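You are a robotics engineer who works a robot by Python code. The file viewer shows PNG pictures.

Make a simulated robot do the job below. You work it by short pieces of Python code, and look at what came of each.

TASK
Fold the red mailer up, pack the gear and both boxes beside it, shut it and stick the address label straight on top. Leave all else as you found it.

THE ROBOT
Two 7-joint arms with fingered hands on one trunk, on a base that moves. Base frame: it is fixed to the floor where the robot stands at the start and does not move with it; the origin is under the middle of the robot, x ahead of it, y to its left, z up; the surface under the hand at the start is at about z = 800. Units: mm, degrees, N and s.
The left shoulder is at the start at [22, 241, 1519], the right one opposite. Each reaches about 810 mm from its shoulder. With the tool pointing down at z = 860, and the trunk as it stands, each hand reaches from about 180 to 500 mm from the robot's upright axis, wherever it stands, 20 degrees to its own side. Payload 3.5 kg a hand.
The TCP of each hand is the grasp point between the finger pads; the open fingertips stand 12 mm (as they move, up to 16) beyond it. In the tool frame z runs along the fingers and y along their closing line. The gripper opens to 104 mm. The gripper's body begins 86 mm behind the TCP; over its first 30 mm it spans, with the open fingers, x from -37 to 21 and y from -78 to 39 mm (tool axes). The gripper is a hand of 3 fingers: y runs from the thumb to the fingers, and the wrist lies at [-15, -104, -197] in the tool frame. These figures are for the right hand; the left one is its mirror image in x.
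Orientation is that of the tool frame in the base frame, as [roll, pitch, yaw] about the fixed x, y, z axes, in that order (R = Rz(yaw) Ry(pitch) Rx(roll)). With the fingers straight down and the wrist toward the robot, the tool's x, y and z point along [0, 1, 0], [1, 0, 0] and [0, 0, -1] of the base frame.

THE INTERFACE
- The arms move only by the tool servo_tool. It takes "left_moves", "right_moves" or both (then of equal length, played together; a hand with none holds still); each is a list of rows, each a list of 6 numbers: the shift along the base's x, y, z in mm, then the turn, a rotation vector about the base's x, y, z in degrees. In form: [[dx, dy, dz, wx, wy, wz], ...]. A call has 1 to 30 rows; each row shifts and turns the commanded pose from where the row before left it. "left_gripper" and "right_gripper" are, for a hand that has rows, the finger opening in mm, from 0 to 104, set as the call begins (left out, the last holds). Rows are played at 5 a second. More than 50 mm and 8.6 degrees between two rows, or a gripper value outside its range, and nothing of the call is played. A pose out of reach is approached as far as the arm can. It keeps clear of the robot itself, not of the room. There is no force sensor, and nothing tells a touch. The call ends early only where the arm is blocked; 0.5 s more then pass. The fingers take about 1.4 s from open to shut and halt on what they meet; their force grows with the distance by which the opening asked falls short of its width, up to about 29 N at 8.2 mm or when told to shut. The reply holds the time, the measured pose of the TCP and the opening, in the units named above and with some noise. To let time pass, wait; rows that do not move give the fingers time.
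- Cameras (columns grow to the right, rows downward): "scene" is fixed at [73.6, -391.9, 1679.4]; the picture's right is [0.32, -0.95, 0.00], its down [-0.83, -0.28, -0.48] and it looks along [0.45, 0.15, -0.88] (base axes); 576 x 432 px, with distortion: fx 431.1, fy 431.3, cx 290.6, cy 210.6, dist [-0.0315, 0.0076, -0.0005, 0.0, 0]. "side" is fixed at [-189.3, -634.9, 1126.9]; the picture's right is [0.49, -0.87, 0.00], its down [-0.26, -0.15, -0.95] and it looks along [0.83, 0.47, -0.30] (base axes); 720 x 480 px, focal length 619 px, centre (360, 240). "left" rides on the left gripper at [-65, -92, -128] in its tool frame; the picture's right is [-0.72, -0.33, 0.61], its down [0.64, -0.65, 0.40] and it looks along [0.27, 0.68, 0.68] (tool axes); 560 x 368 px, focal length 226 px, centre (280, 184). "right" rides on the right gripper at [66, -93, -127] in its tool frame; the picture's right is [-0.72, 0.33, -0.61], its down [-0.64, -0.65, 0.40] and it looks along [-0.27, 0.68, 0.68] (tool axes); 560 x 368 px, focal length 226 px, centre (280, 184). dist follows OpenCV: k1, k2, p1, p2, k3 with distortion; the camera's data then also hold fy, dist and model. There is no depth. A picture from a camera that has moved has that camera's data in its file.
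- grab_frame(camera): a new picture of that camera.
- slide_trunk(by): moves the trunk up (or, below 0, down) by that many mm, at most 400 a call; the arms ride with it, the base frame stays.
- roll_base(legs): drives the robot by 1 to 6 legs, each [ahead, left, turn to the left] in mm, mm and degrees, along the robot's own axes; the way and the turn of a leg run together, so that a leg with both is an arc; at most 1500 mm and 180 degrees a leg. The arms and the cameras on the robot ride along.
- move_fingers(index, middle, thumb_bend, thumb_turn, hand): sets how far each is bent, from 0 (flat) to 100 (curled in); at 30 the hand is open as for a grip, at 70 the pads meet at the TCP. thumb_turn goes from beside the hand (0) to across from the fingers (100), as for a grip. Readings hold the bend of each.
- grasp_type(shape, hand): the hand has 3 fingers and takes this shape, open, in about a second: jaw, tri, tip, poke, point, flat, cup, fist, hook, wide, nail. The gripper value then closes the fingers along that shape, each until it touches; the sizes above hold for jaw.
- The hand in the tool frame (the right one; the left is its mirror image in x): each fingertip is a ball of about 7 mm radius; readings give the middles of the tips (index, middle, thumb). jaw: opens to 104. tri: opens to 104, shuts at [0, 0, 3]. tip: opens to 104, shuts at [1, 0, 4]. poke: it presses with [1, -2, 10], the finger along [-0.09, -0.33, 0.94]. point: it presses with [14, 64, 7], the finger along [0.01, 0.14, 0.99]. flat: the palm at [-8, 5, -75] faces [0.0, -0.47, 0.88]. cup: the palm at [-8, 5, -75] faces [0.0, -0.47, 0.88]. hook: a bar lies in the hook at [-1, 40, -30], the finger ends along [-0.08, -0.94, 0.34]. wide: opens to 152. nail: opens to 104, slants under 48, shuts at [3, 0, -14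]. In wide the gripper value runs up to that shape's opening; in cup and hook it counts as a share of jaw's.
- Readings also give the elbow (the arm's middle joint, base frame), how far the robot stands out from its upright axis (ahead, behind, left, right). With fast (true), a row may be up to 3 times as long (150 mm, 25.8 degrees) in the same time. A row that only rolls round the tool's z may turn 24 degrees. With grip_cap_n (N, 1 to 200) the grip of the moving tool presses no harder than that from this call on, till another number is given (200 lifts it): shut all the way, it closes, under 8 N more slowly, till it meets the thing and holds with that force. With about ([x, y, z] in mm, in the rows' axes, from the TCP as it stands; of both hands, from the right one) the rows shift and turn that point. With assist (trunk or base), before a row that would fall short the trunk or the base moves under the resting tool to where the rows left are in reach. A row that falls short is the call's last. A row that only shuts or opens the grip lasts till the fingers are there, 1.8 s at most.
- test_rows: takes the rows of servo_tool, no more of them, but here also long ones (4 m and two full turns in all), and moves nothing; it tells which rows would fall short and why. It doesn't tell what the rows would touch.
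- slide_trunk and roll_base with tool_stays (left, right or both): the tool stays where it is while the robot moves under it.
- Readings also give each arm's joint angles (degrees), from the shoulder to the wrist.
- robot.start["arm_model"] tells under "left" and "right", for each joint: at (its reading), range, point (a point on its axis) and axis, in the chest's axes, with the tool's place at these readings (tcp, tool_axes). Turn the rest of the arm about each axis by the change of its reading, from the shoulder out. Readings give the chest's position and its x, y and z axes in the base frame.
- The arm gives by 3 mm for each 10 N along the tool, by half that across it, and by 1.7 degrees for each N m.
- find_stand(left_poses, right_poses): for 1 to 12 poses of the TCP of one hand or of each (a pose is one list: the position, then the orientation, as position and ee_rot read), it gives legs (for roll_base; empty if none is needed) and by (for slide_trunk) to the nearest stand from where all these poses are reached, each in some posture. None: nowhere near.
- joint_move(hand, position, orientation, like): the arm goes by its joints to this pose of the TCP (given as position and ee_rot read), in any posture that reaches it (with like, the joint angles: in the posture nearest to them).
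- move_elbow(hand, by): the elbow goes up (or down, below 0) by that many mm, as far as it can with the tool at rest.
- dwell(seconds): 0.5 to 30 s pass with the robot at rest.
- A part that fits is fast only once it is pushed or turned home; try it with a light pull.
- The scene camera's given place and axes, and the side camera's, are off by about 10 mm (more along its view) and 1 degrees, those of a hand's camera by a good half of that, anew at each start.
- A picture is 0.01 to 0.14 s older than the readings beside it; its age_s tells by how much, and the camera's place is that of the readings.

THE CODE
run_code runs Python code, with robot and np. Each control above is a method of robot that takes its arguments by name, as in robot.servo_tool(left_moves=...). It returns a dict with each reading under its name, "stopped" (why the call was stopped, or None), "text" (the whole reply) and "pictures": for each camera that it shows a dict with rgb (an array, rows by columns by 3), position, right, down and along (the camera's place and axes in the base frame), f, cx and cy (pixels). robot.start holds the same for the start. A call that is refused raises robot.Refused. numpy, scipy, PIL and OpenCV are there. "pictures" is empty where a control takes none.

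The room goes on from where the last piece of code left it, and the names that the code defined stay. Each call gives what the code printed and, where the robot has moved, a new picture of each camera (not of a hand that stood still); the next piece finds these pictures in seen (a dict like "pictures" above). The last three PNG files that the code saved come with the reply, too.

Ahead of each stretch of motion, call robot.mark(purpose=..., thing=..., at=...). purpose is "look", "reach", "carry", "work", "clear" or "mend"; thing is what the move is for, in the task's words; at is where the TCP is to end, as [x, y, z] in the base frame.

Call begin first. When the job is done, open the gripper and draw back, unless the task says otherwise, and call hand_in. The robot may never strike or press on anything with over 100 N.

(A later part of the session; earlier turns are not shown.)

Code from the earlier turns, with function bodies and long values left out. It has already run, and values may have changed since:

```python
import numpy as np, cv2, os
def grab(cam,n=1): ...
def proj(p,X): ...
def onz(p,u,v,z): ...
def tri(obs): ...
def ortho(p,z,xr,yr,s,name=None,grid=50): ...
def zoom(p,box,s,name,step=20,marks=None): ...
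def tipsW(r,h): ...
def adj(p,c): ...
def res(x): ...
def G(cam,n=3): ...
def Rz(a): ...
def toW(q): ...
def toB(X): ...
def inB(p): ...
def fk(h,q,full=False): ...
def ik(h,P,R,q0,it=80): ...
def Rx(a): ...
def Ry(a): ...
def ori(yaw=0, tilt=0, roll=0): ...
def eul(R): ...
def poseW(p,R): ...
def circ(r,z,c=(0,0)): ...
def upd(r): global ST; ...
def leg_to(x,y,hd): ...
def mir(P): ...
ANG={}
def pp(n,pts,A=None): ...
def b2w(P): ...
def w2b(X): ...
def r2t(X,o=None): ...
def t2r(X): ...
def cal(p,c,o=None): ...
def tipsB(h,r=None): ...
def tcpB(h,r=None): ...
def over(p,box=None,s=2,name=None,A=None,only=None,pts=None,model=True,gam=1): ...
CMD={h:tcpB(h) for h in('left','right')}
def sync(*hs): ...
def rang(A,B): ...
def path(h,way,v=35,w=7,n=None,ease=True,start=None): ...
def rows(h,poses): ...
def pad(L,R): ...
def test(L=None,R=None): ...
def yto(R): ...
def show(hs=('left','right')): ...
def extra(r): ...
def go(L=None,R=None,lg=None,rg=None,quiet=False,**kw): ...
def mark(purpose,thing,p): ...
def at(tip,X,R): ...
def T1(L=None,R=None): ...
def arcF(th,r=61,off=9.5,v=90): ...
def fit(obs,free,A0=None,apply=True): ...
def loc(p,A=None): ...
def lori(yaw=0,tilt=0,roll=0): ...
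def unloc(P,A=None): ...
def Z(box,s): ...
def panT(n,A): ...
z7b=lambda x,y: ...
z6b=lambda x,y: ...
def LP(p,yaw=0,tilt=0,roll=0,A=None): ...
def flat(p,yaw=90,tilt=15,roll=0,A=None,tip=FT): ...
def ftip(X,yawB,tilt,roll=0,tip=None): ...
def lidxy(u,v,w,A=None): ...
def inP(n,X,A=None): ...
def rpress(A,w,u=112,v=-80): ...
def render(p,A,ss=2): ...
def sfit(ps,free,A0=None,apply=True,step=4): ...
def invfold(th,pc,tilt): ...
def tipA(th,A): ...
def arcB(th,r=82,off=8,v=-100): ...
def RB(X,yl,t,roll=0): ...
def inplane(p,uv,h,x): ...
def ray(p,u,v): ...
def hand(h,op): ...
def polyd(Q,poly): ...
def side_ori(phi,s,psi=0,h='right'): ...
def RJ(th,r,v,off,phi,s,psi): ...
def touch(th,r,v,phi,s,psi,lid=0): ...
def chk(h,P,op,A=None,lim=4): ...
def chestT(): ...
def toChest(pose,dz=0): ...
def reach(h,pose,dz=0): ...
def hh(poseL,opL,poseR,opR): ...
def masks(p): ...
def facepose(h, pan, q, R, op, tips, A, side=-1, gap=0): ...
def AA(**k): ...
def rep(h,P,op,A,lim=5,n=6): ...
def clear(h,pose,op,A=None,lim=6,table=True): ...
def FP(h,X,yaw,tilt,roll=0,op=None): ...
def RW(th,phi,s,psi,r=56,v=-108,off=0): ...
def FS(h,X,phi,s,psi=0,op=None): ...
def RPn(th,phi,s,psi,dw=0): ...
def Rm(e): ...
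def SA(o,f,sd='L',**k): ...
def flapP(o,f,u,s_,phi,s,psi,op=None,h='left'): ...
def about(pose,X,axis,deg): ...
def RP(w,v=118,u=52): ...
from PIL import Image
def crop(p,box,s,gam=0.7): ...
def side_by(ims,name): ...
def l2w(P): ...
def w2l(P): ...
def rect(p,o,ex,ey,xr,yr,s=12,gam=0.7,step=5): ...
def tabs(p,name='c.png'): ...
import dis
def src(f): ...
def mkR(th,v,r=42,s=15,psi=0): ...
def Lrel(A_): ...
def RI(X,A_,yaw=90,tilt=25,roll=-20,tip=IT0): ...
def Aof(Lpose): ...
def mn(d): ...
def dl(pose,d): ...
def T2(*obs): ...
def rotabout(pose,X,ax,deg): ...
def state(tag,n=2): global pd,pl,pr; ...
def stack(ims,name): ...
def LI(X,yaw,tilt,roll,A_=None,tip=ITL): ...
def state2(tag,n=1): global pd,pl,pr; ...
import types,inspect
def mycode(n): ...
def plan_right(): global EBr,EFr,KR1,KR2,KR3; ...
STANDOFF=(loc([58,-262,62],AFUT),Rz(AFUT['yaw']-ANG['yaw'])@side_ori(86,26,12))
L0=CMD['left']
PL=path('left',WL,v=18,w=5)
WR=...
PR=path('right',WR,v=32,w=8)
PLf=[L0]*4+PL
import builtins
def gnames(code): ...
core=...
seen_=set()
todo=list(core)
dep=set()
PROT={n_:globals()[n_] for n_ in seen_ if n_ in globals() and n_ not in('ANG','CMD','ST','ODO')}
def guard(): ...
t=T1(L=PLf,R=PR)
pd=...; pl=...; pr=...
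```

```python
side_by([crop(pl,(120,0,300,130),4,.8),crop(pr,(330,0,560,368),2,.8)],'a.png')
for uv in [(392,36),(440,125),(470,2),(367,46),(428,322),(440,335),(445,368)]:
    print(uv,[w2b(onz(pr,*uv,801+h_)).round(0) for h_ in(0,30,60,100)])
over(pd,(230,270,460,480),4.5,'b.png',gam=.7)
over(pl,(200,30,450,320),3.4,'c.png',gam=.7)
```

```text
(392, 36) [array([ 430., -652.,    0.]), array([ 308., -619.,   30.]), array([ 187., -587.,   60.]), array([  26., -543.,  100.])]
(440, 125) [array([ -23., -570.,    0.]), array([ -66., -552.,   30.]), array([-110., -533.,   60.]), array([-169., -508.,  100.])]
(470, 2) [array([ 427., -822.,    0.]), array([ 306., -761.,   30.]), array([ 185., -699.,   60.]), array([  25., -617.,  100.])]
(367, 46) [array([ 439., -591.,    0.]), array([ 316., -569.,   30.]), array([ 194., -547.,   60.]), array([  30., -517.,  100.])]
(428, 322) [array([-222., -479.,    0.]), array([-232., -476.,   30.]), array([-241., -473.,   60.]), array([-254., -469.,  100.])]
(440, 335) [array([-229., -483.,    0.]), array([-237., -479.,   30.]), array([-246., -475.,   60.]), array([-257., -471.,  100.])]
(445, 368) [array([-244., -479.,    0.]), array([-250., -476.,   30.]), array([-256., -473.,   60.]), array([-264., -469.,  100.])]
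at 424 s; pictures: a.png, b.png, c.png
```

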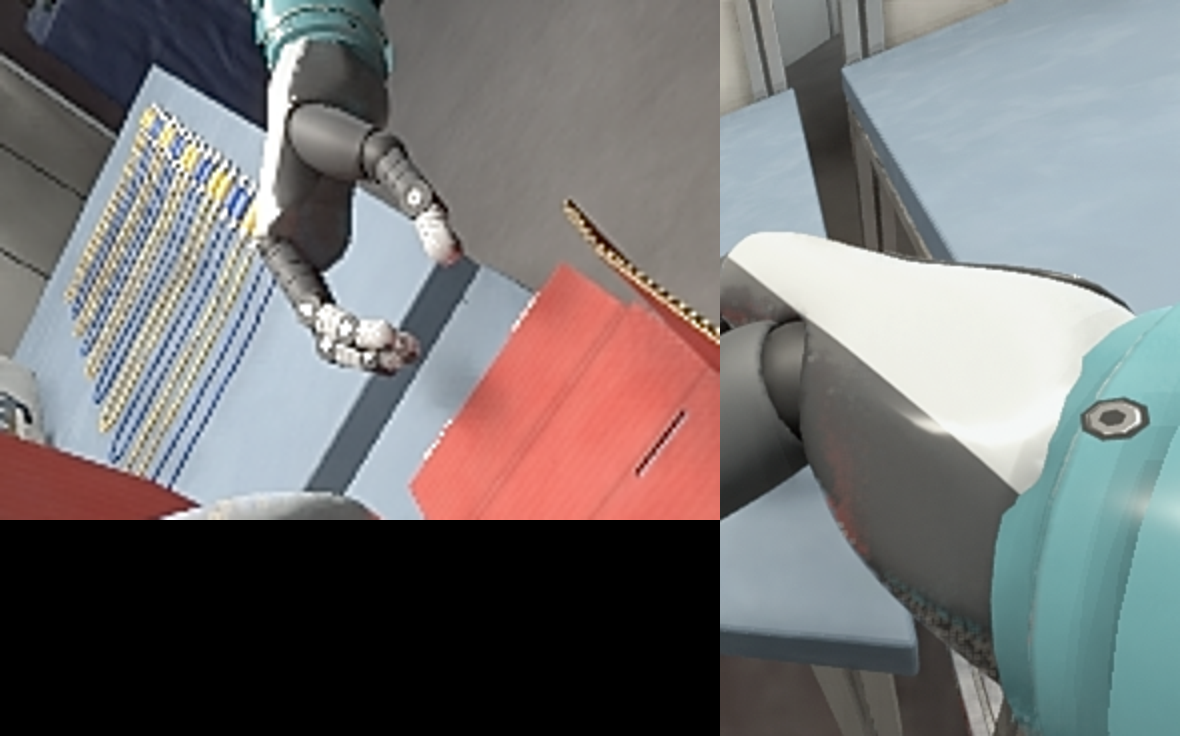

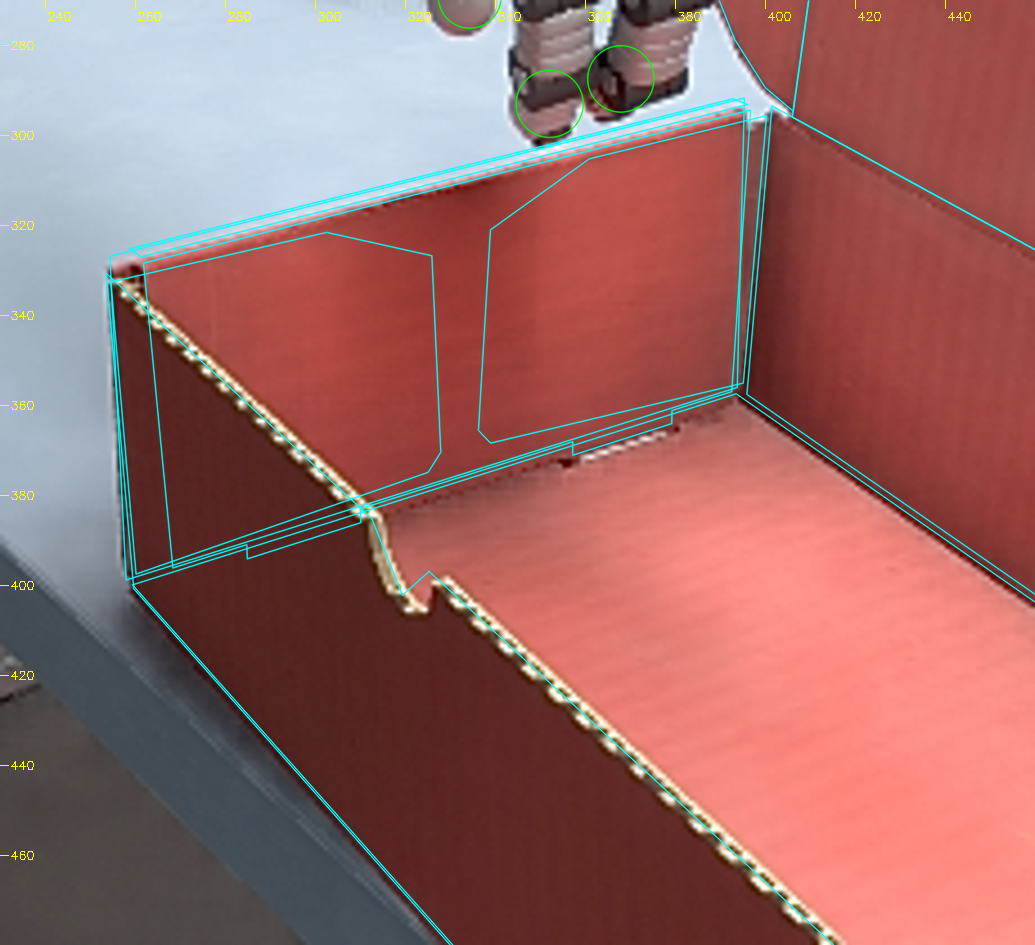

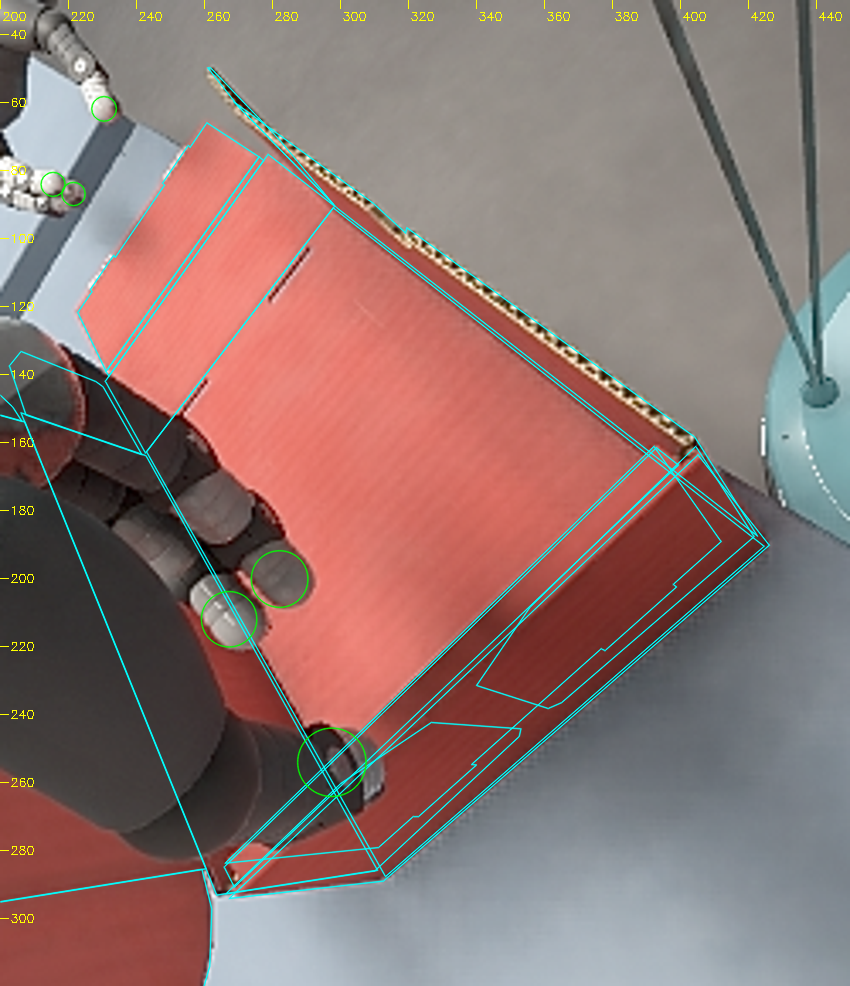

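```python
guard()
AFUT=AA(du=-100,dv=-136,yaw=-24)
HOLD=LP([0,45,4.5],-90,0,0)
WL=[LP([2,62,108],-91,-2,2),LP([0,45,55],-90,0,0),HOLD]
PL=path('left',WL,v=18,w=5); chk('left',PL,90,lim=6)
for i,p in enumerate(PL): print(i,unloc(p[0]).round(0),end=' ')
TURN=path('left',[LP([0,45,4.5],-90,0,0,A=AFUT)],n=6,start=HOLD)
t=T1(L=PL+TURN); print(len(PL),t)
print(clear('right',CMD['right'],36,AFUT,lim=40))
```

```text
9 [-73. -94.  15.] {'iT-base': 2.9, 'mT-base': 2.9, 'tT-base': 3.9, 'iT-table': 5.5, 'mT-table': 5.5}
  10 [-73. -94.   4.] {'iT-base': -7.7, 'mT-base': -7.7, 'tT-base': -6.7, 'iT-table': -5.1, 'mT-table': -5.1}
0 [  5.  99. 112.] 1 [  4.  84. 111.] 2 [  3.  71. 110.] 3 [  2.  61. 107.] 4 [ 1. 53. 96.] 5 [ 0. 48. 77.] 6 [ 0. 45. 58.] 7 [ 0. 45. 42.] 8 [ 0. 45. 28.] 9 [ 0. 45. 15.] 10 [ 0. 45.  4.] 11 every row is in reach
{}
at 424 s; pictures: scene, side
```

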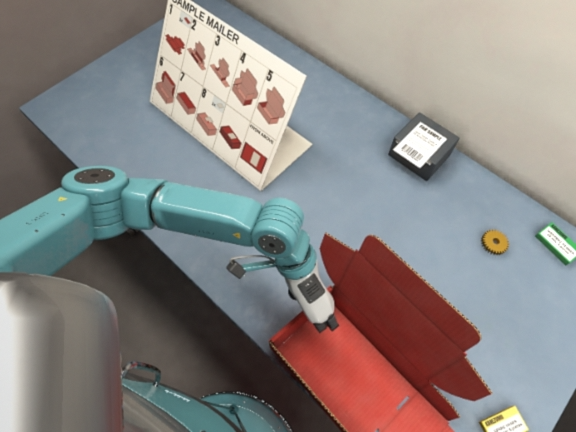

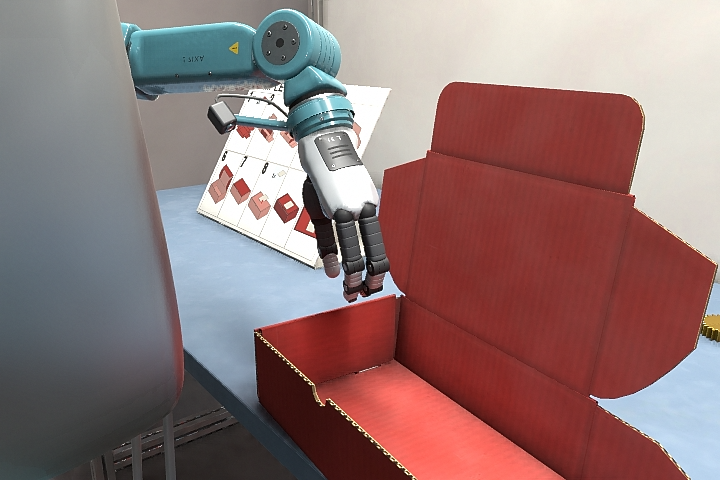

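```python
mark('reach','red mailer: floor, to hold it',HOLD[0]); go(L=PL,lg=90,quiet=True)
mark('carry','red mailer: turn it so the right side panel overhangs',TURN[-1][0]); go(L=TURN)
ANG.update(du=-100,dv=-136,yaw=-24)
ps=G('scene',3); pd=G('side',3); pl=G('left',2); pr=G('right',2)
sfit([ps,pd,pr],['du','dv','yaw'],step=2)
over(ps,(200,200,520,432),3,'a.png',gam=.8); over(pd,(200,60,720,480),2,'b.png',gam=.8); over(pr,None,1.9,'c.png',gam=.8)
print(unloc(tipsB('left')).round(1))
```

```text
left tcp [-76.28 -97.39  12.4 ] ytr [-113.11    1.      0.3 ] err [ 5.42 -2.5   7.9 ] 1.38 open 90.9 q [48.9, 4.1, -77.5, 68.4, -101.4, 58.7, 117.2]
   tips [[-102.2, -142.7, 9.4], [-88.4, -153.4, 8.8], [-53.7, -47.6, 8.2]] tool [[-6.1, 51.8, 3.9], [10.8, 56.2, 4.6], [1.2, -54.7, 3.3]] [36.0, 33.0, 36.0, 99.0]
chest [-399.95   -9.27  486.6 ] pitch 4.0 t 428.7
{'du': -84.4, 'dv': -137.1, 'yaw': -15.0} cost 16407 -> 525
[[-15.7 -10.    9.4]
 [  0.4 -16.7   8.8]
 [  6.5  94.4   8.2]]
at 429 s; pictures: scene, left, side, a.png, b.png, c.png
```

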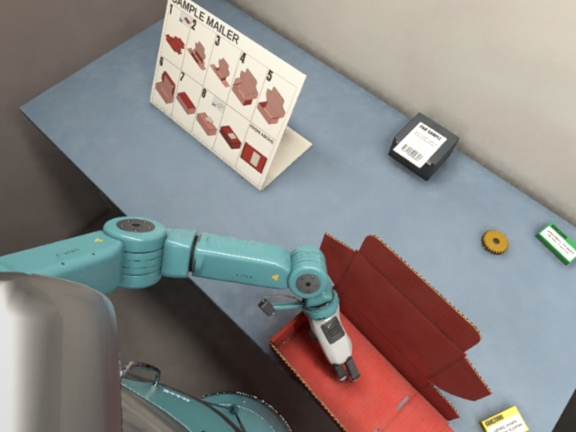

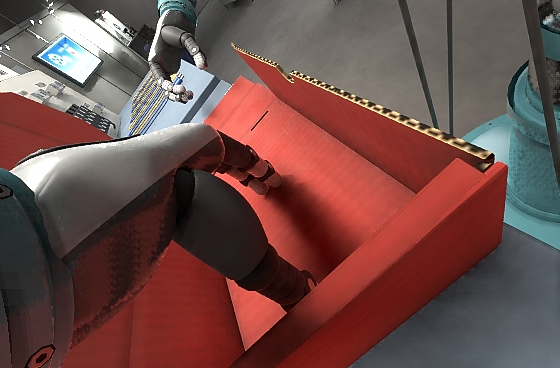

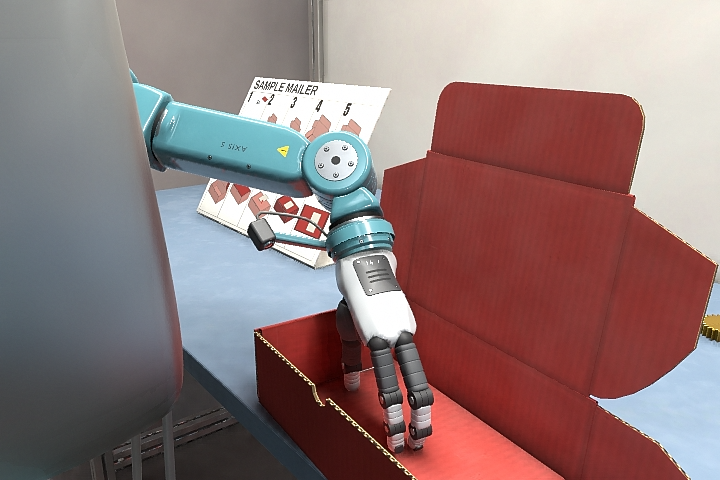

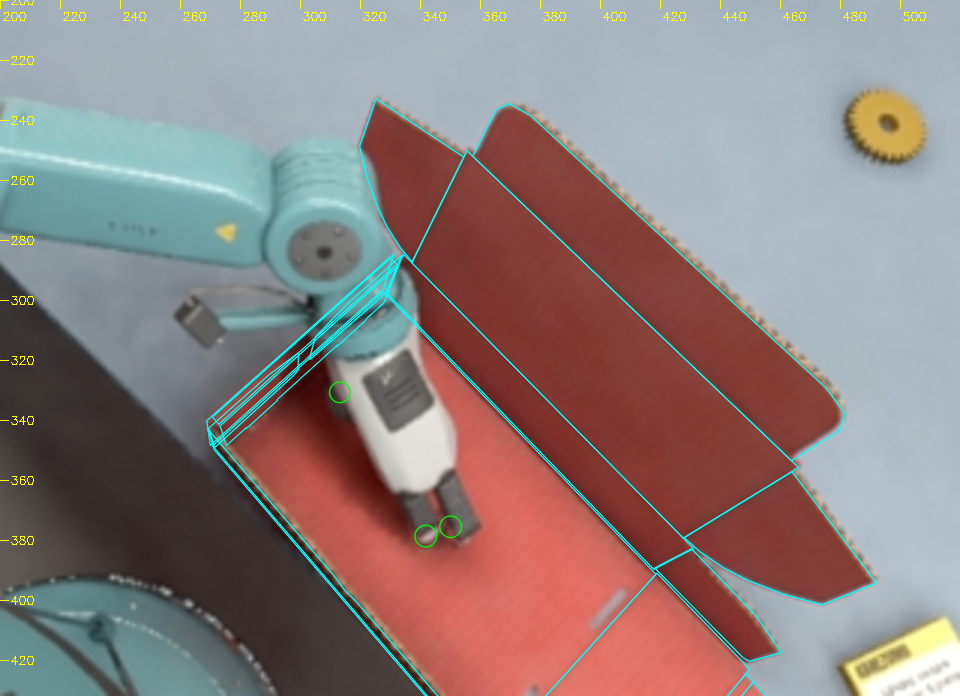

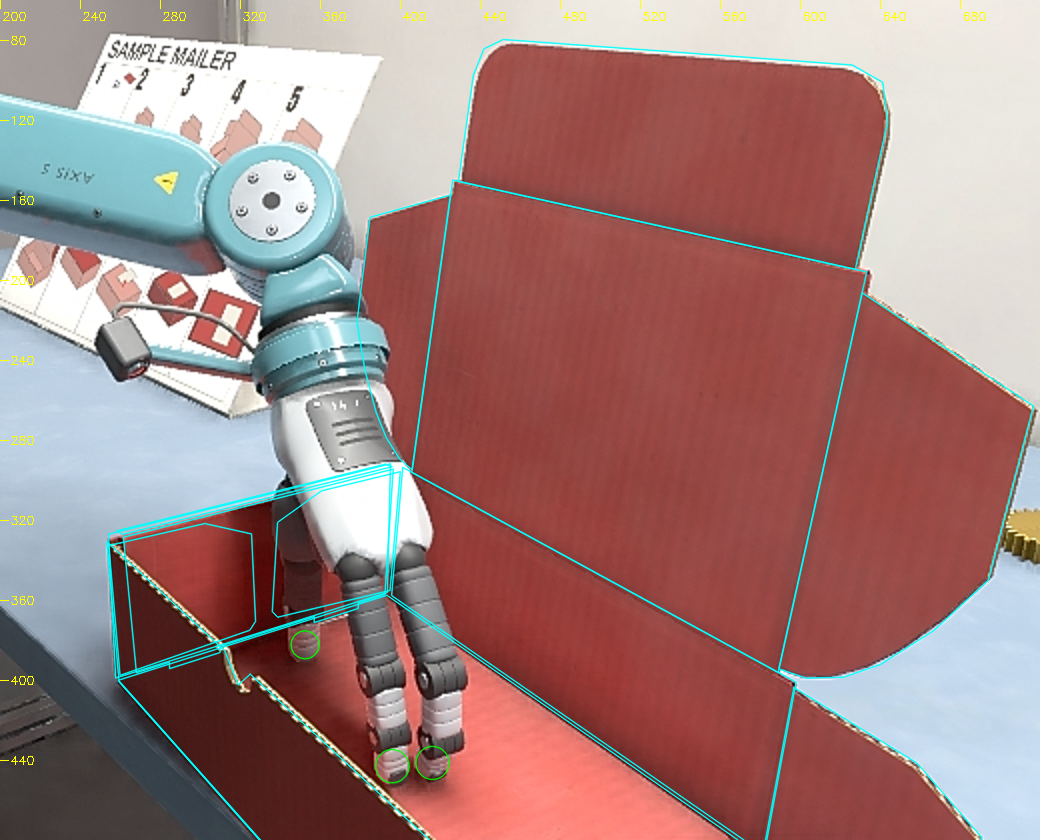

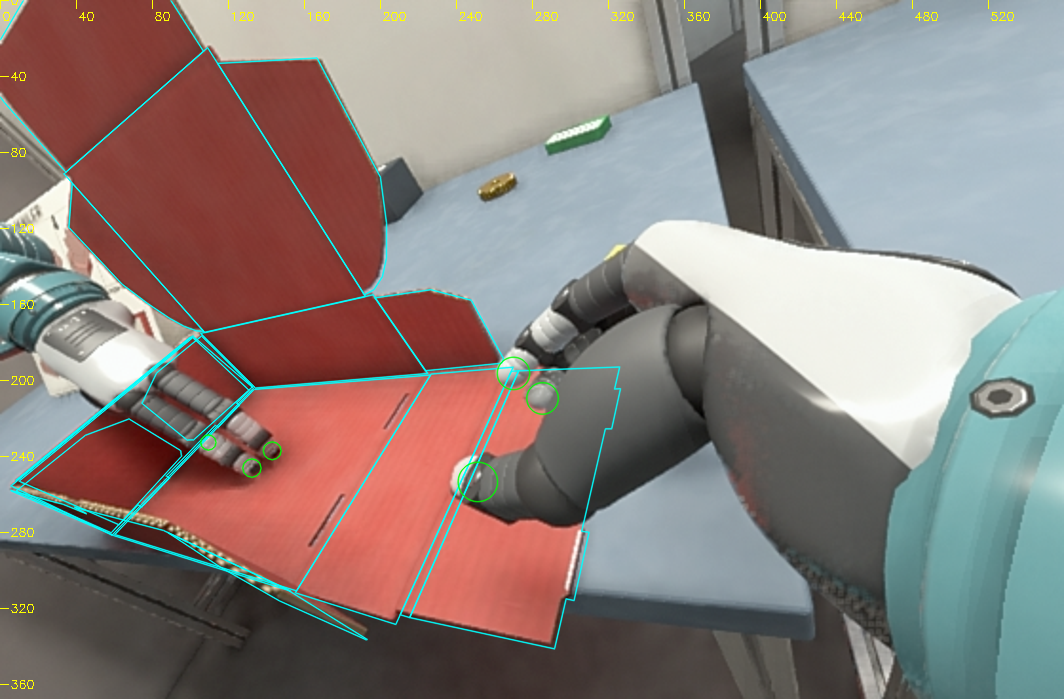

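```python
guard()
# neighbour edge check in the left camera
E_=lambda h_:[w2b(onz(pr,392,36,801+h_)),w2b(onz(pr,440,125,801+h_))]
pts=[]
for h_ in (0,30):
    a_,b_=E_(h_); pts+=[a_+(b_-a_)*k for k in np.arange(.9,1.75,.06)]
pts+=[np.array([-146.5+.167*v_,v_,-1]) for v_ in range(-480,-150,15)]
over(pl,(120,20,320,160),5,'a.png',model=False,pts=pts,gam=.8)
over(pr,(140,200,460,368),3.2,'b.png',pts=pts[-22:],gam=.8)
YB=np.array([(-27,-400,15),(34,-444,15),(6,-478,15),(-54,-436,15)],float)
print(unloc(YB).round(0))
def yclr(h,P,op,poly=YB,top=15):
    S_=np.vstack(list(hand(h,op).values())); X=P[0]+S_[:,:3]@P[1].T
    return round(float((np.hypot(polyd(X[:,:2],[tuple(p[:2]) for p in poly]),np.maximum(X[:,2]-top,0))-S_[:,3]).min()),1)
OP=36; EBr=[]
for e,l,r,Bw,phi,s,psi,gap in [(0,100,48,86,88,22,6,8),(0,60,43,86,88,19,7,5),(30,58,42,88,88,18,8,0),(60,58,42,89,89,19,7,0),(90,58,42,89,89,21,6,0),(115,58,42,88,89,23,5,0),(140,58,42,87,88,25,3,0),(158,58,42,86,87,26,2,0)]:
    A=AA(eBR=e,B=Bw); P=facepose('right','eBR',(80+r,-(123+l)),side_ori(phi,s,psi),OP,['iT','mT'],A,gap=gap); EBr.append(P); print(e,yclr('right',P,OP),(P[0]+P[1]@[-15,-104,-197]).round(0),end=''); rep('right',P,OP,A,lim=12)
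```

```text
[[ 123. -239.   15.]
 [ 194. -266.   15.]
 [ 176. -306.   15.]
 [ 107. -281.   15.]]
0 17.8 [-204. -548.  108.]   [  75. -231.   44.] reach 512 {} 
0 17.4 [-194. -514.   93.]   [  72. -191.   39.] reach 508 {'iT-eBR': 5.0, 'mT-eBR': 6.2, 'i-eBR': 7.9, 'm-eBR': 9.1} 
30 36.4 [-225. -503.   90.]   [  36. -186.   40.] reach 494 {'iT-eBR': -0.0, 'mT-eBR': 3.3, 'i-eBR': 5.5, 'm-eBR': 8.7} 
60 63.7 [-247. -476.   91.]   [  10. -168.   40.] reach 473 {'iT-eBR': 0.0, 'mT-eBR': 5.1, 'i-eBR': 6.2, 'm-eBR': 11.3} 
90 86.3 [-255. -442.   98.]   [  -2. -140.   40.] reach 449 {'iT-eBR': 0.0, 'i-eBR': 5.2, 'mT-eBR': 6.1, 'm-eBR': 11.3} 
115 95.9 [-248. -413.  106.]   [   1. -114.   41.] reach 433 {'iT-eBR': 0.0, 'i-eBR': 3.3, 'mT-eBR': 5.7, 'm-eBR': 8.9} 
140 99.8 [-235. -386.  115.]   [ 14. -91.  42.] reach 420 {'iT-eBR': 0.0, 'i-eBR': 0.9, 'mT-eBR': 4.2, 'm-eBR': 5.1} 
158 98.6 [-220. -374.  120.]   [ 28. -79.  42.] reach 417 {'i-eBR': -1.9, 'iT-eBR': 0.0, 'm-eBR': 0.4, 'mT-eBR': 2.4, 'm-B': 6.5, 'i-B': 7.0}
at 429 s; pictures: a.png, b.png
```

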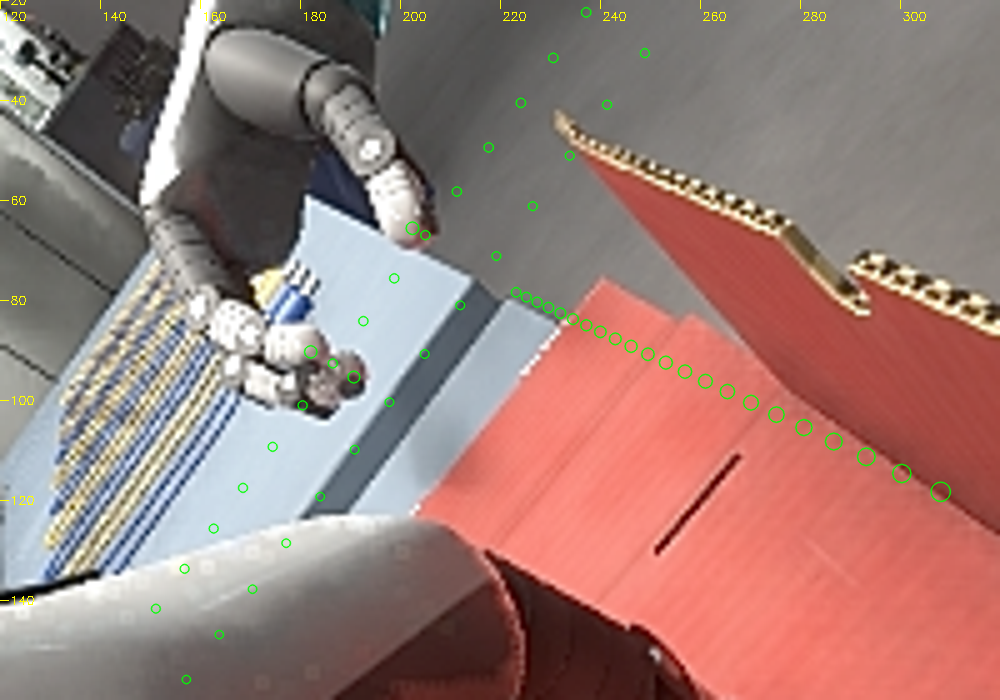

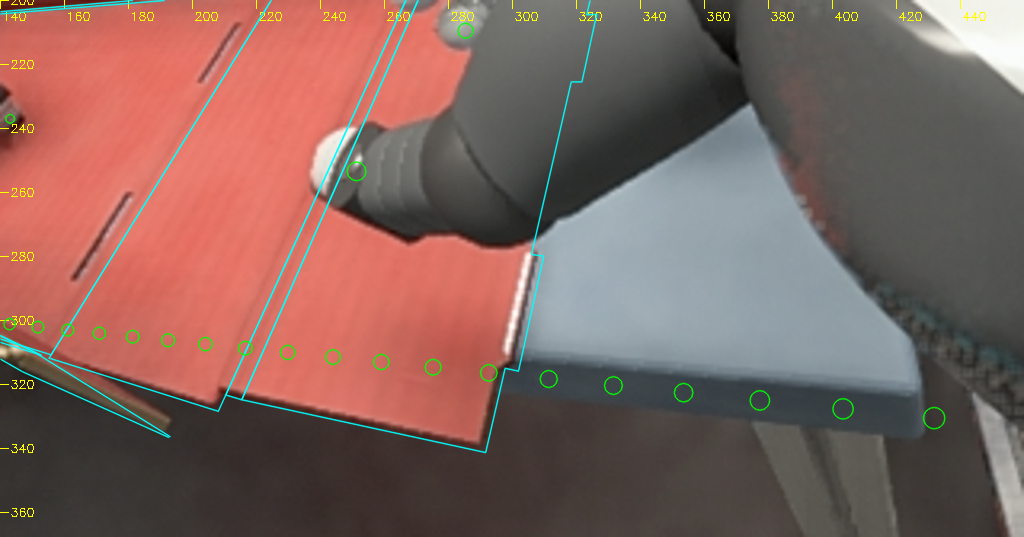

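```python
Wa=[(loc([30,-262,56]),side_ori(87,24,6)),EBr[0],EBr[1]]
PA=path('right',Wa,v=24,w=8); chk('right',PA,OP,lim=4); print(min(yclr('right',p,OP) for p in PA))
PB=path('right',EBr[2:],v=15,w=5,start=EBr[1])
t=T1(R=PA+PB); print(len(PA),len(PB),t)
if 'every row' in t:
    mark('reach','red mailer: right back ear',EBr[1][0]); go(R=PA,quiet=True)
    pr0=G('right',1); c_=clear('right',tcpB('right'),OP,lim=8); print(c_)
    mark('work','red mailer: fold the right back ear in',EBr[-1][0]); go(R=PB)
    ANG.update(eBR=155)
    ps=G('scene',2); pd=G('side',2); pl=G('left',2); pr=G('right',2)
    sfit([ps,pd,pl],['du','dv','yaw'],step=2)
    over(pd,(200,200,720,480),2,'a.png',gam=.8); over(pl,(120,0,460,260),3,'b.png',gam=.8); over(pr,None,1.9,'c.png',gam=.8)
```

```text
17.0
8 14 every row is in reach
{'iT-eBR': 5.4, 'mT-eBR': 6.6}
right tcp [ -78.56 -220.36   42.6 ] ytr [-14.69  -2.55  64.02] err [-1.2   0.19  0.18] 0.41 open 35.2 q [-23.1, 16.3, 9.2, 100.9, 91.5, -40.1, -9.8]
   tips [[-52.9, -220.4, 45.6], [-55.3, -228.0, 30.0], [-102.7, -211.3, 42.1]] tool [[6.5, 24.7, 4.0], [-11.0, 25.0, 3.7], [-0.3, -25.6, 3.1]] [56.0, 56.0, 56.0, 100.0]
chest [-400.18   -8.3   485.  ] pitch 4.0 t 434.1
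{'du': -80.6, 'dv': -136.0, 'yaw': -13.1} cost 2701 -> 846
at 434 s; pictures: scene, right, side, a.png, b.png, c.png
```

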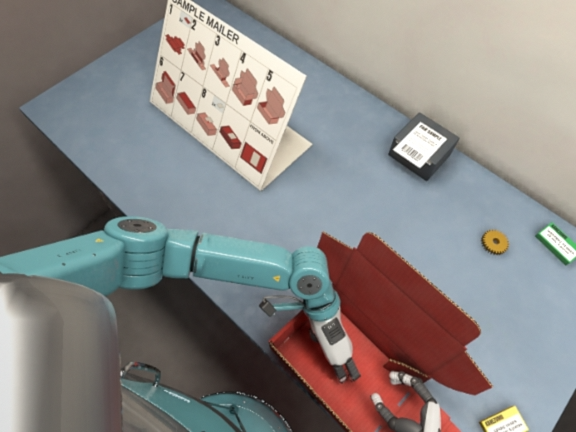

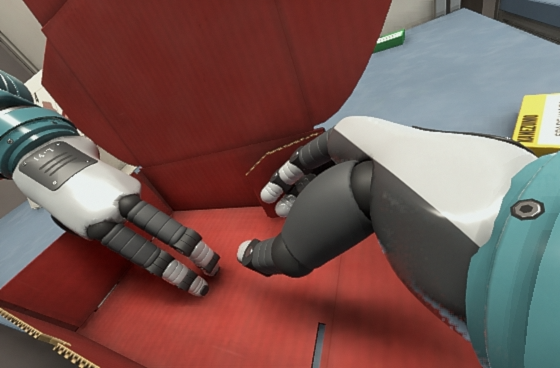

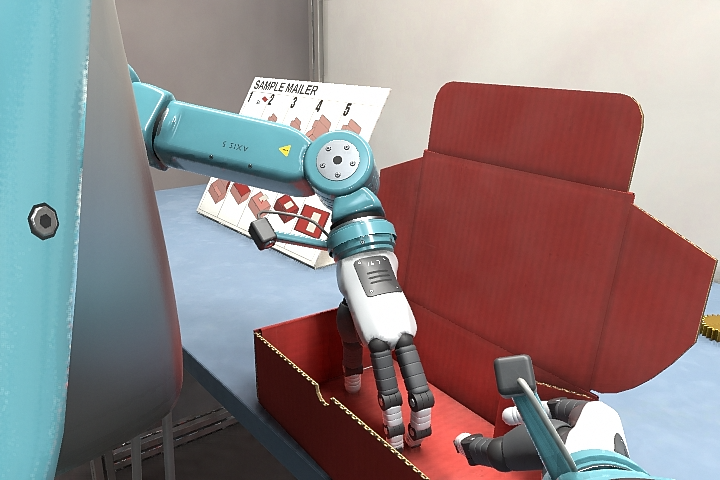

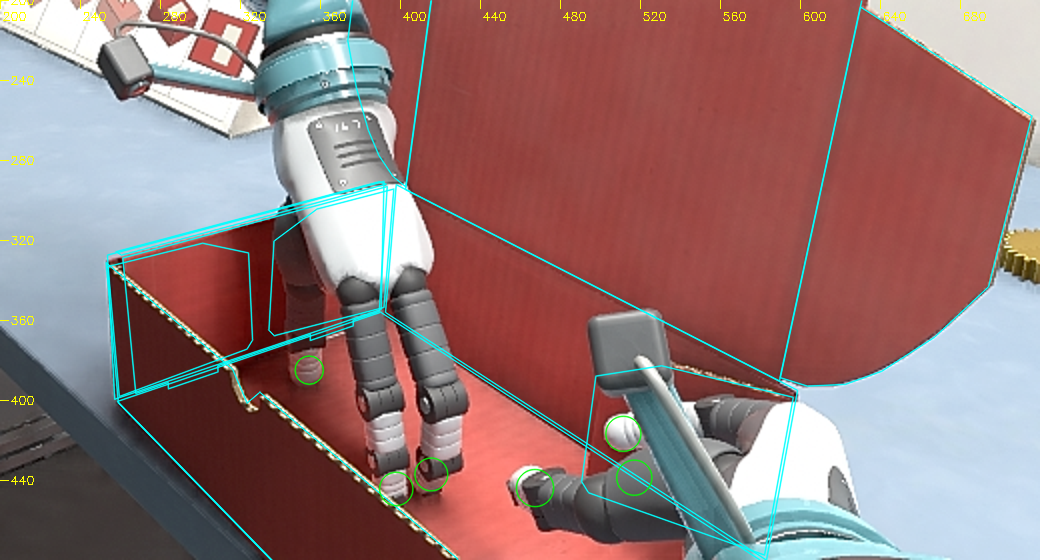

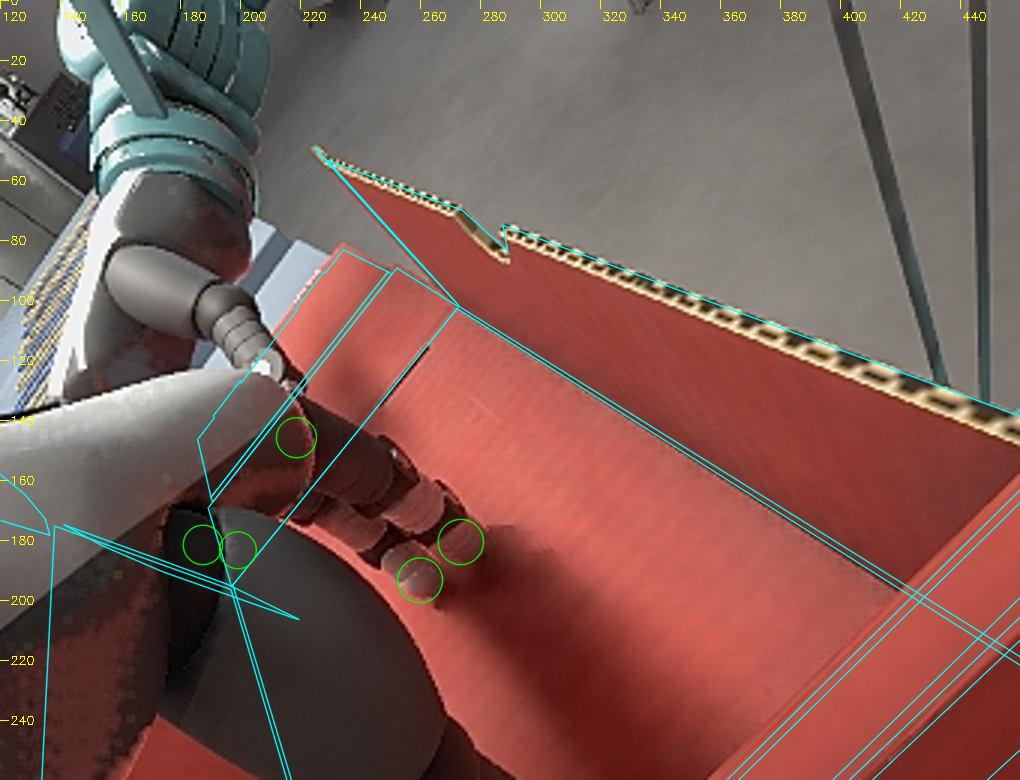

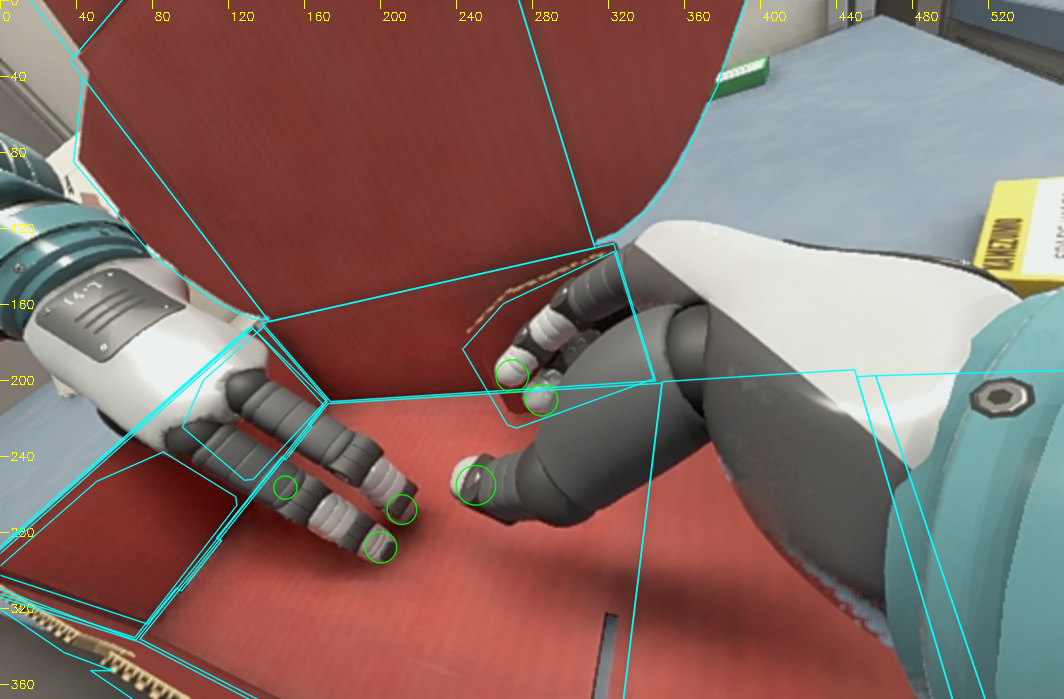

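```python
guard()
ANG.update(eFR=-5,F=88,B=86)
RT=[]
for e,l,r,Bw,phi,s,psi,gap in [(125,50,43,86,88,25,6,1),(90,52,46,86,89,27,8,8)]:
    A=AA(eBR=e,B=Bw); P=facepose('right','eBR',(80+r,-(123+l)),side_ori(phi,s,psi),OP,['iT','mT'],A,gap=gap); RT.append(P); rep('right',P,OP,A,lim=12)
EFr=[]
for e,l,r,Fw,y,t_,ro,gap in [(-5,98,38,88,10,3,50,14),(-5,58,38,88,10,3,48,14),(30,56,37,89,12,0,44,3),(60,56,36,89,16,-3,39,0),(90,56,36,89,17,-5,32,0),(115,56,36,89,16,-6,26,0),(135,56,36,88,15,-6,22,0)]:
    A=AA(eFR=e,F=Fw,eBR=92); P=facepose('right','eFR',(-80-r,-(123+l)),lori(y,t_,ro),84,['mT','iT'],A,gap=gap); EFr.append(P); print(e,end=''); rep('right',P,84,A,lim=10)
RT+=[LP([-26,-205,68],12,-4,58),LP([-102,-244,60],10,1,53)]
PA=path('right',RT+EFr[:2],v=24,w=7)
for i,p in enumerate(PA): print(i,unloc(p[0]).round(0),end=' ')
print(); chk('right',PA[3:7],36,AA(eBR=92),lim=8); chk('right',PA[7:],84,AA(eBR=92),lim=8)
PB=path('right',EFr[2:],v=14,w=5,start=EFr[1])
for op in (32,28):
    A=AA(eFR=156,F=88,eBR=92); PF=facepose('right','eFR',(-80-36,-(123+56)),lori(13,-5,20),op,['mT','iT'],A); print(op,end=''); rep('right',PF,op,A,lim=12)
print(len(PA),len(PB),T1(R=PA),T1(R=PA[::2]+[PA[-1]]+PB+[PF]))
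```

```text
[  12. -110.   44.] reach 433 {'iT-eBR': 1.0, 'i-eBR': 3.2, 'mT-eBR': 6.2, 'm-eBR': 8.4} 
   [   7. -149.   47.] reach 440 {'iT-eBR': 8.0} 
-5   [-162. -223.   46.] reach 397 {} 
-5   [-158. -183.   46.] reach 370 {'m-eFR': 2.2, 'i-eFR': 7.1} 
30   [-115. -184.   48.] reach 358 {'i-eFR': -0.1, 'iT-eFR': 3.0, 'm-eFR': 3.9, 'mT-eFR': 7.0} 
60   [ -89. -174.   50.] reach 345 {'iT-eFR': 0.0, 'i-eFR': 0.4, 'mT-eFR': 9.7} 
90   [ -73. -152.   51.] reach 320 {'iT-eFR': -0.0, 'i-eFR': 2.1} 
115   [ -68. -126.   51.] reach 297 {'iT-eFR': -0.0, 'i-eFR': 3.1} 
135   [ -75. -103.   51.] reach 279 {'iT-eFR': 0.0, 'i-eFR': 3.6} 
0 [ 17. -94.  43.] 1 [  13. -109.   44.] 2 [  10. -126.   45.] 3 [   8. -145.   47.] 4 [   2. -164.   51.] 5 [  -8. -183.   60.] 6 [ -21. -200.   67.] 7 [ -37. -213.   68.] 8 [ -57. -226.   66.] 9 [ -79. -236.   63.] 10 [-100. -244.   60.] 11 [-122. -244.   56.] 12 [-146. -237.   50.] 13 [-160. -227.   46.] 14 [-163. -214.   46.] 15 [-162. -199.   46.] 16 [-158. -183.   46.] 
  0 [-105. -279.   47.] {'iT-eBR': 6.2}
  9 [-276. -278.   46.] {'m-eFR': 2.2, 'i-eFR': 7.1}
32   [-66. -75.  48.] reach 280 {'iT-eFR': 0.0, 'tT-F': 0.0, 't-F': 0.5, 'i-eFR': 3.7, 'mT-eFR': 9.0} 
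28   [-64. -75.  48.] reach 281 {'tT-F': -3.8, 't-F': -3.2, 'iT-eFR': 0.0, 'i-eFR': 3.7, 'mT-eFR': 9.0} 
17 13 every row is in reach every row is in reach
at 434 s; pictures: scene, side
```

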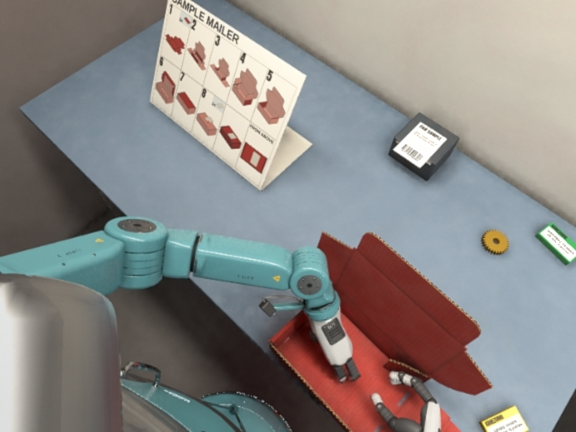

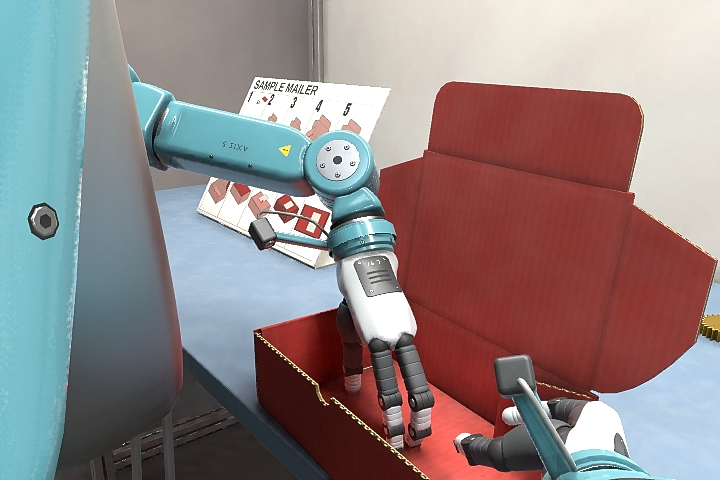

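```python
mark('clear','red mailer: right back ear',PA[6][0]); go(R=PA[:7],quiet=True)
mark('reach','red mailer: right front ear',PA[-1][0]); go(R=PA[7:],rg=84,quiet=True)
pr0=G('right',1)
mark('work','red mailer: fold the right front ear in',EFr[-1][0]); go(R=PB)
ANG.update(eBR=92,eFR=134)
ps=G('scene',2); pd=G('side',2); pl=G('left',2); pr=G('right',2)
sfit([ps,pd,pl],['du','dv','yaw'],step=2)
over(ps,(280,280,520,432),4,'a.png',gam=.8); over(pl,(120,0,460,260),3,'b.png',gam=.8); Image.fromarray(np.vstack([over(pr0,None,1.6,gam=.7,A=AA(eFR=-5)),over(pr,None,1.6,gam=.7)])).save('c.png')
```

```text
right tcp [-177.26 -217.32   52.1 ] ytr [ 1.85 -5.85 21.92] err [-0.32  1.59  0.67] 0.18 open 85.2 q [-35.5, 15.5, 6.1, 134.7, 32.2, -61.5, 10.1]
   tips [[-128.9, -209.0, 45.6], [-128.8, -224.5, 39.3], [-227.6, -218.0, 54.4]] tool [[5.7, 49.0, 3.9], [-11.0, 49.3, 4.0], [-0.2, -50.3, 3.0]] [37.0, 38.0, 37.0, 99.0]
chest [-399.98   -8.25  485.2 ] pitch 4.0 t 441.3
{'du': -80.5, 'dv': -136.0, 'yaw': -13.3} cost 2082 -> 2043
at 441 s; pictures: scene, right, side, a.png, b.png, c.png
```

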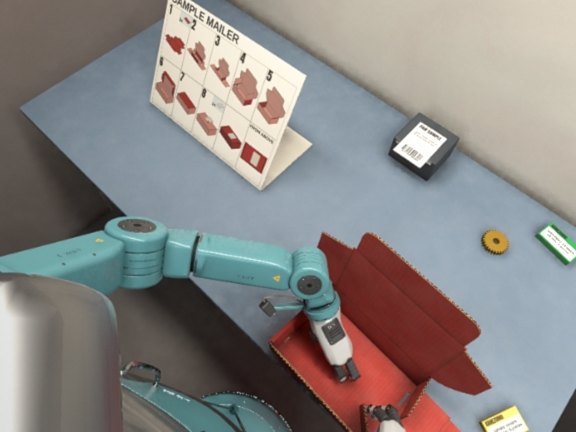

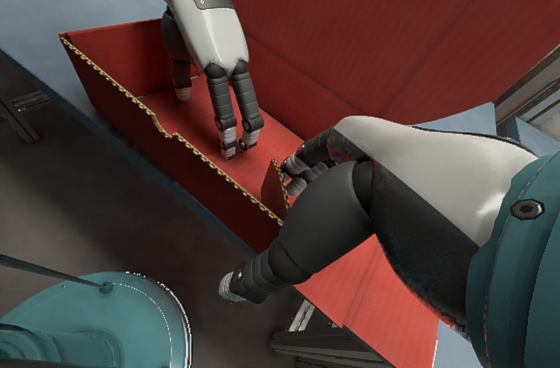

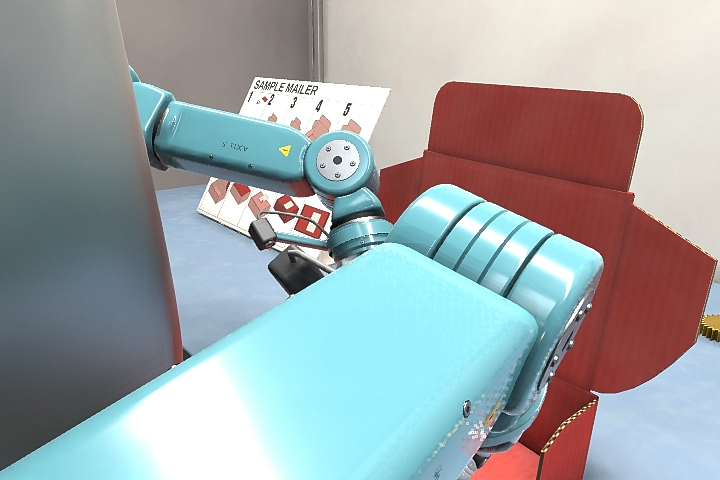

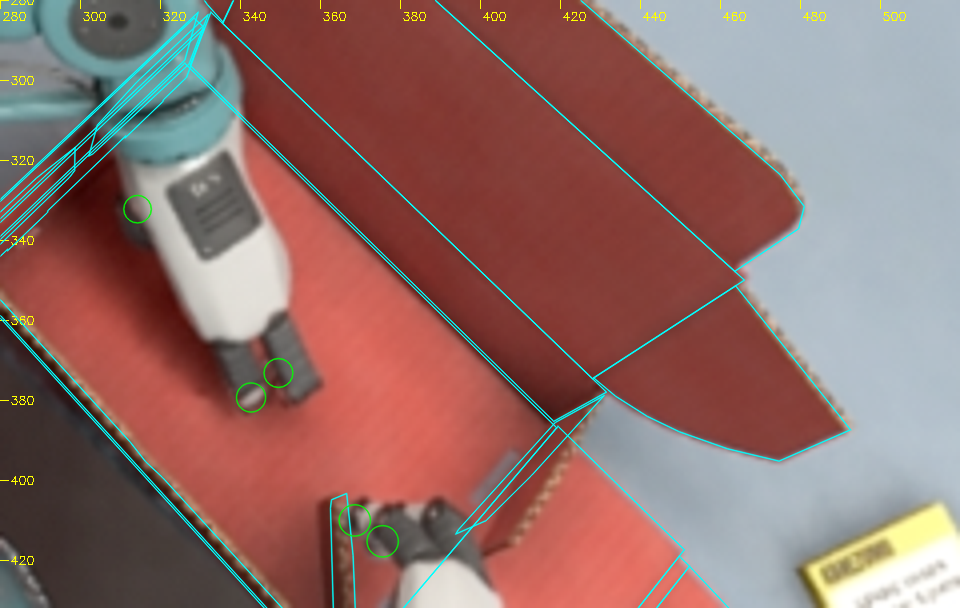

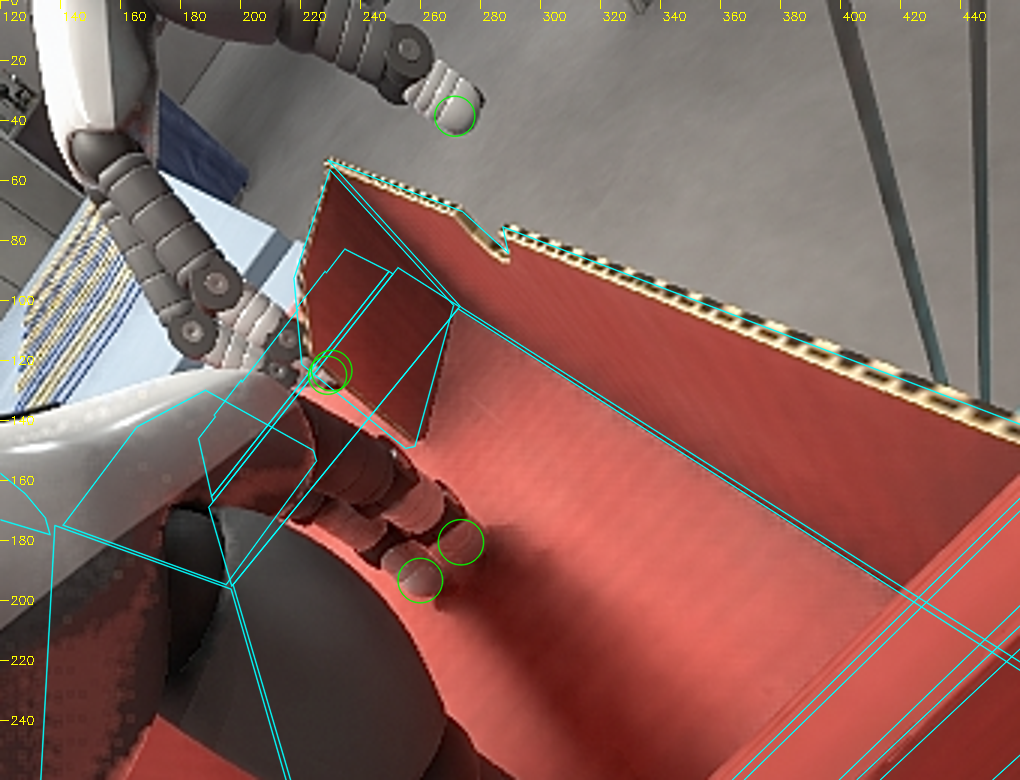

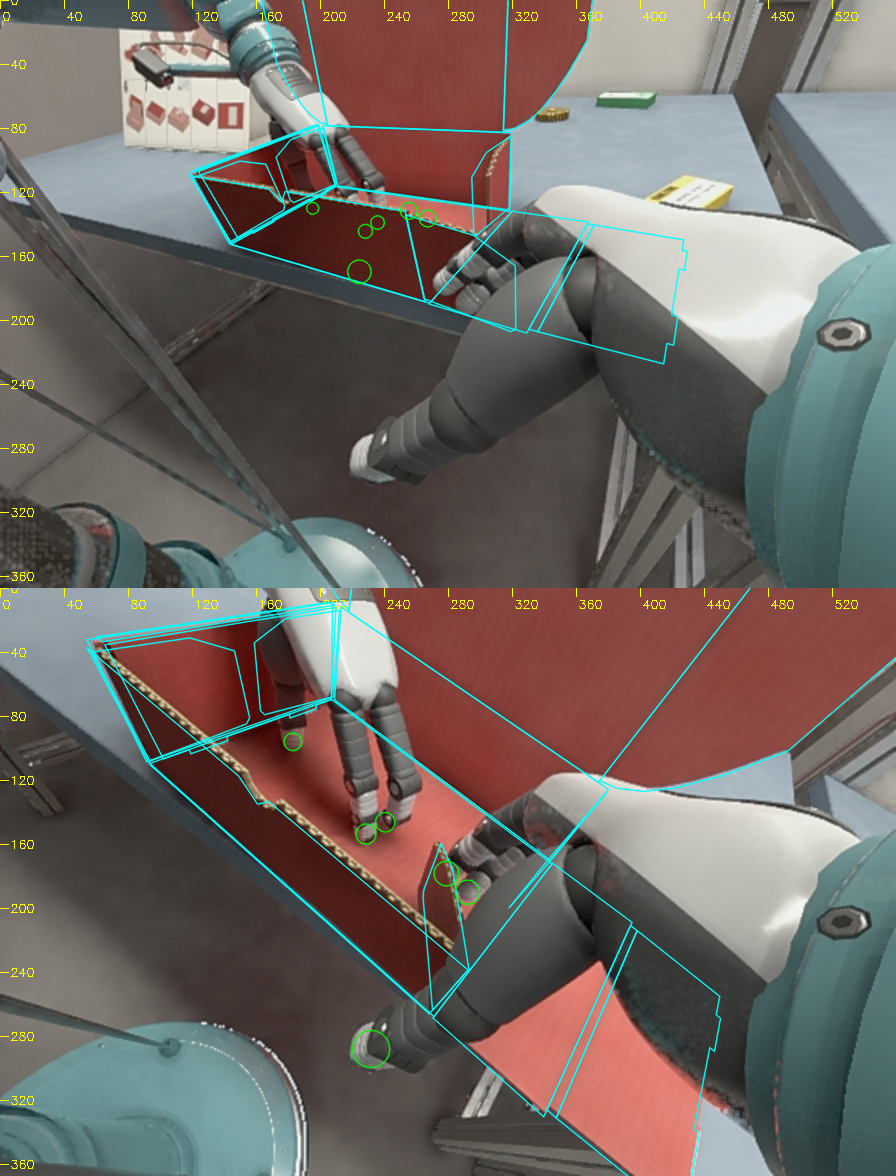

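```python
guard()
ims=[]
for e in (72,78,84):
    ims.append(Image.fromarray(np.vstack([over(pd,(500,370,640,480),3,A=AA(eBR=e),only=['eBR'],gam=.8),over(ps,(385,365,455,425),6,A=AA(eBR=e),only=['eBR'],gam=.8)])))
side_by(ims,'a.png')
```

```text
at 441 s; pictures: a.png
```

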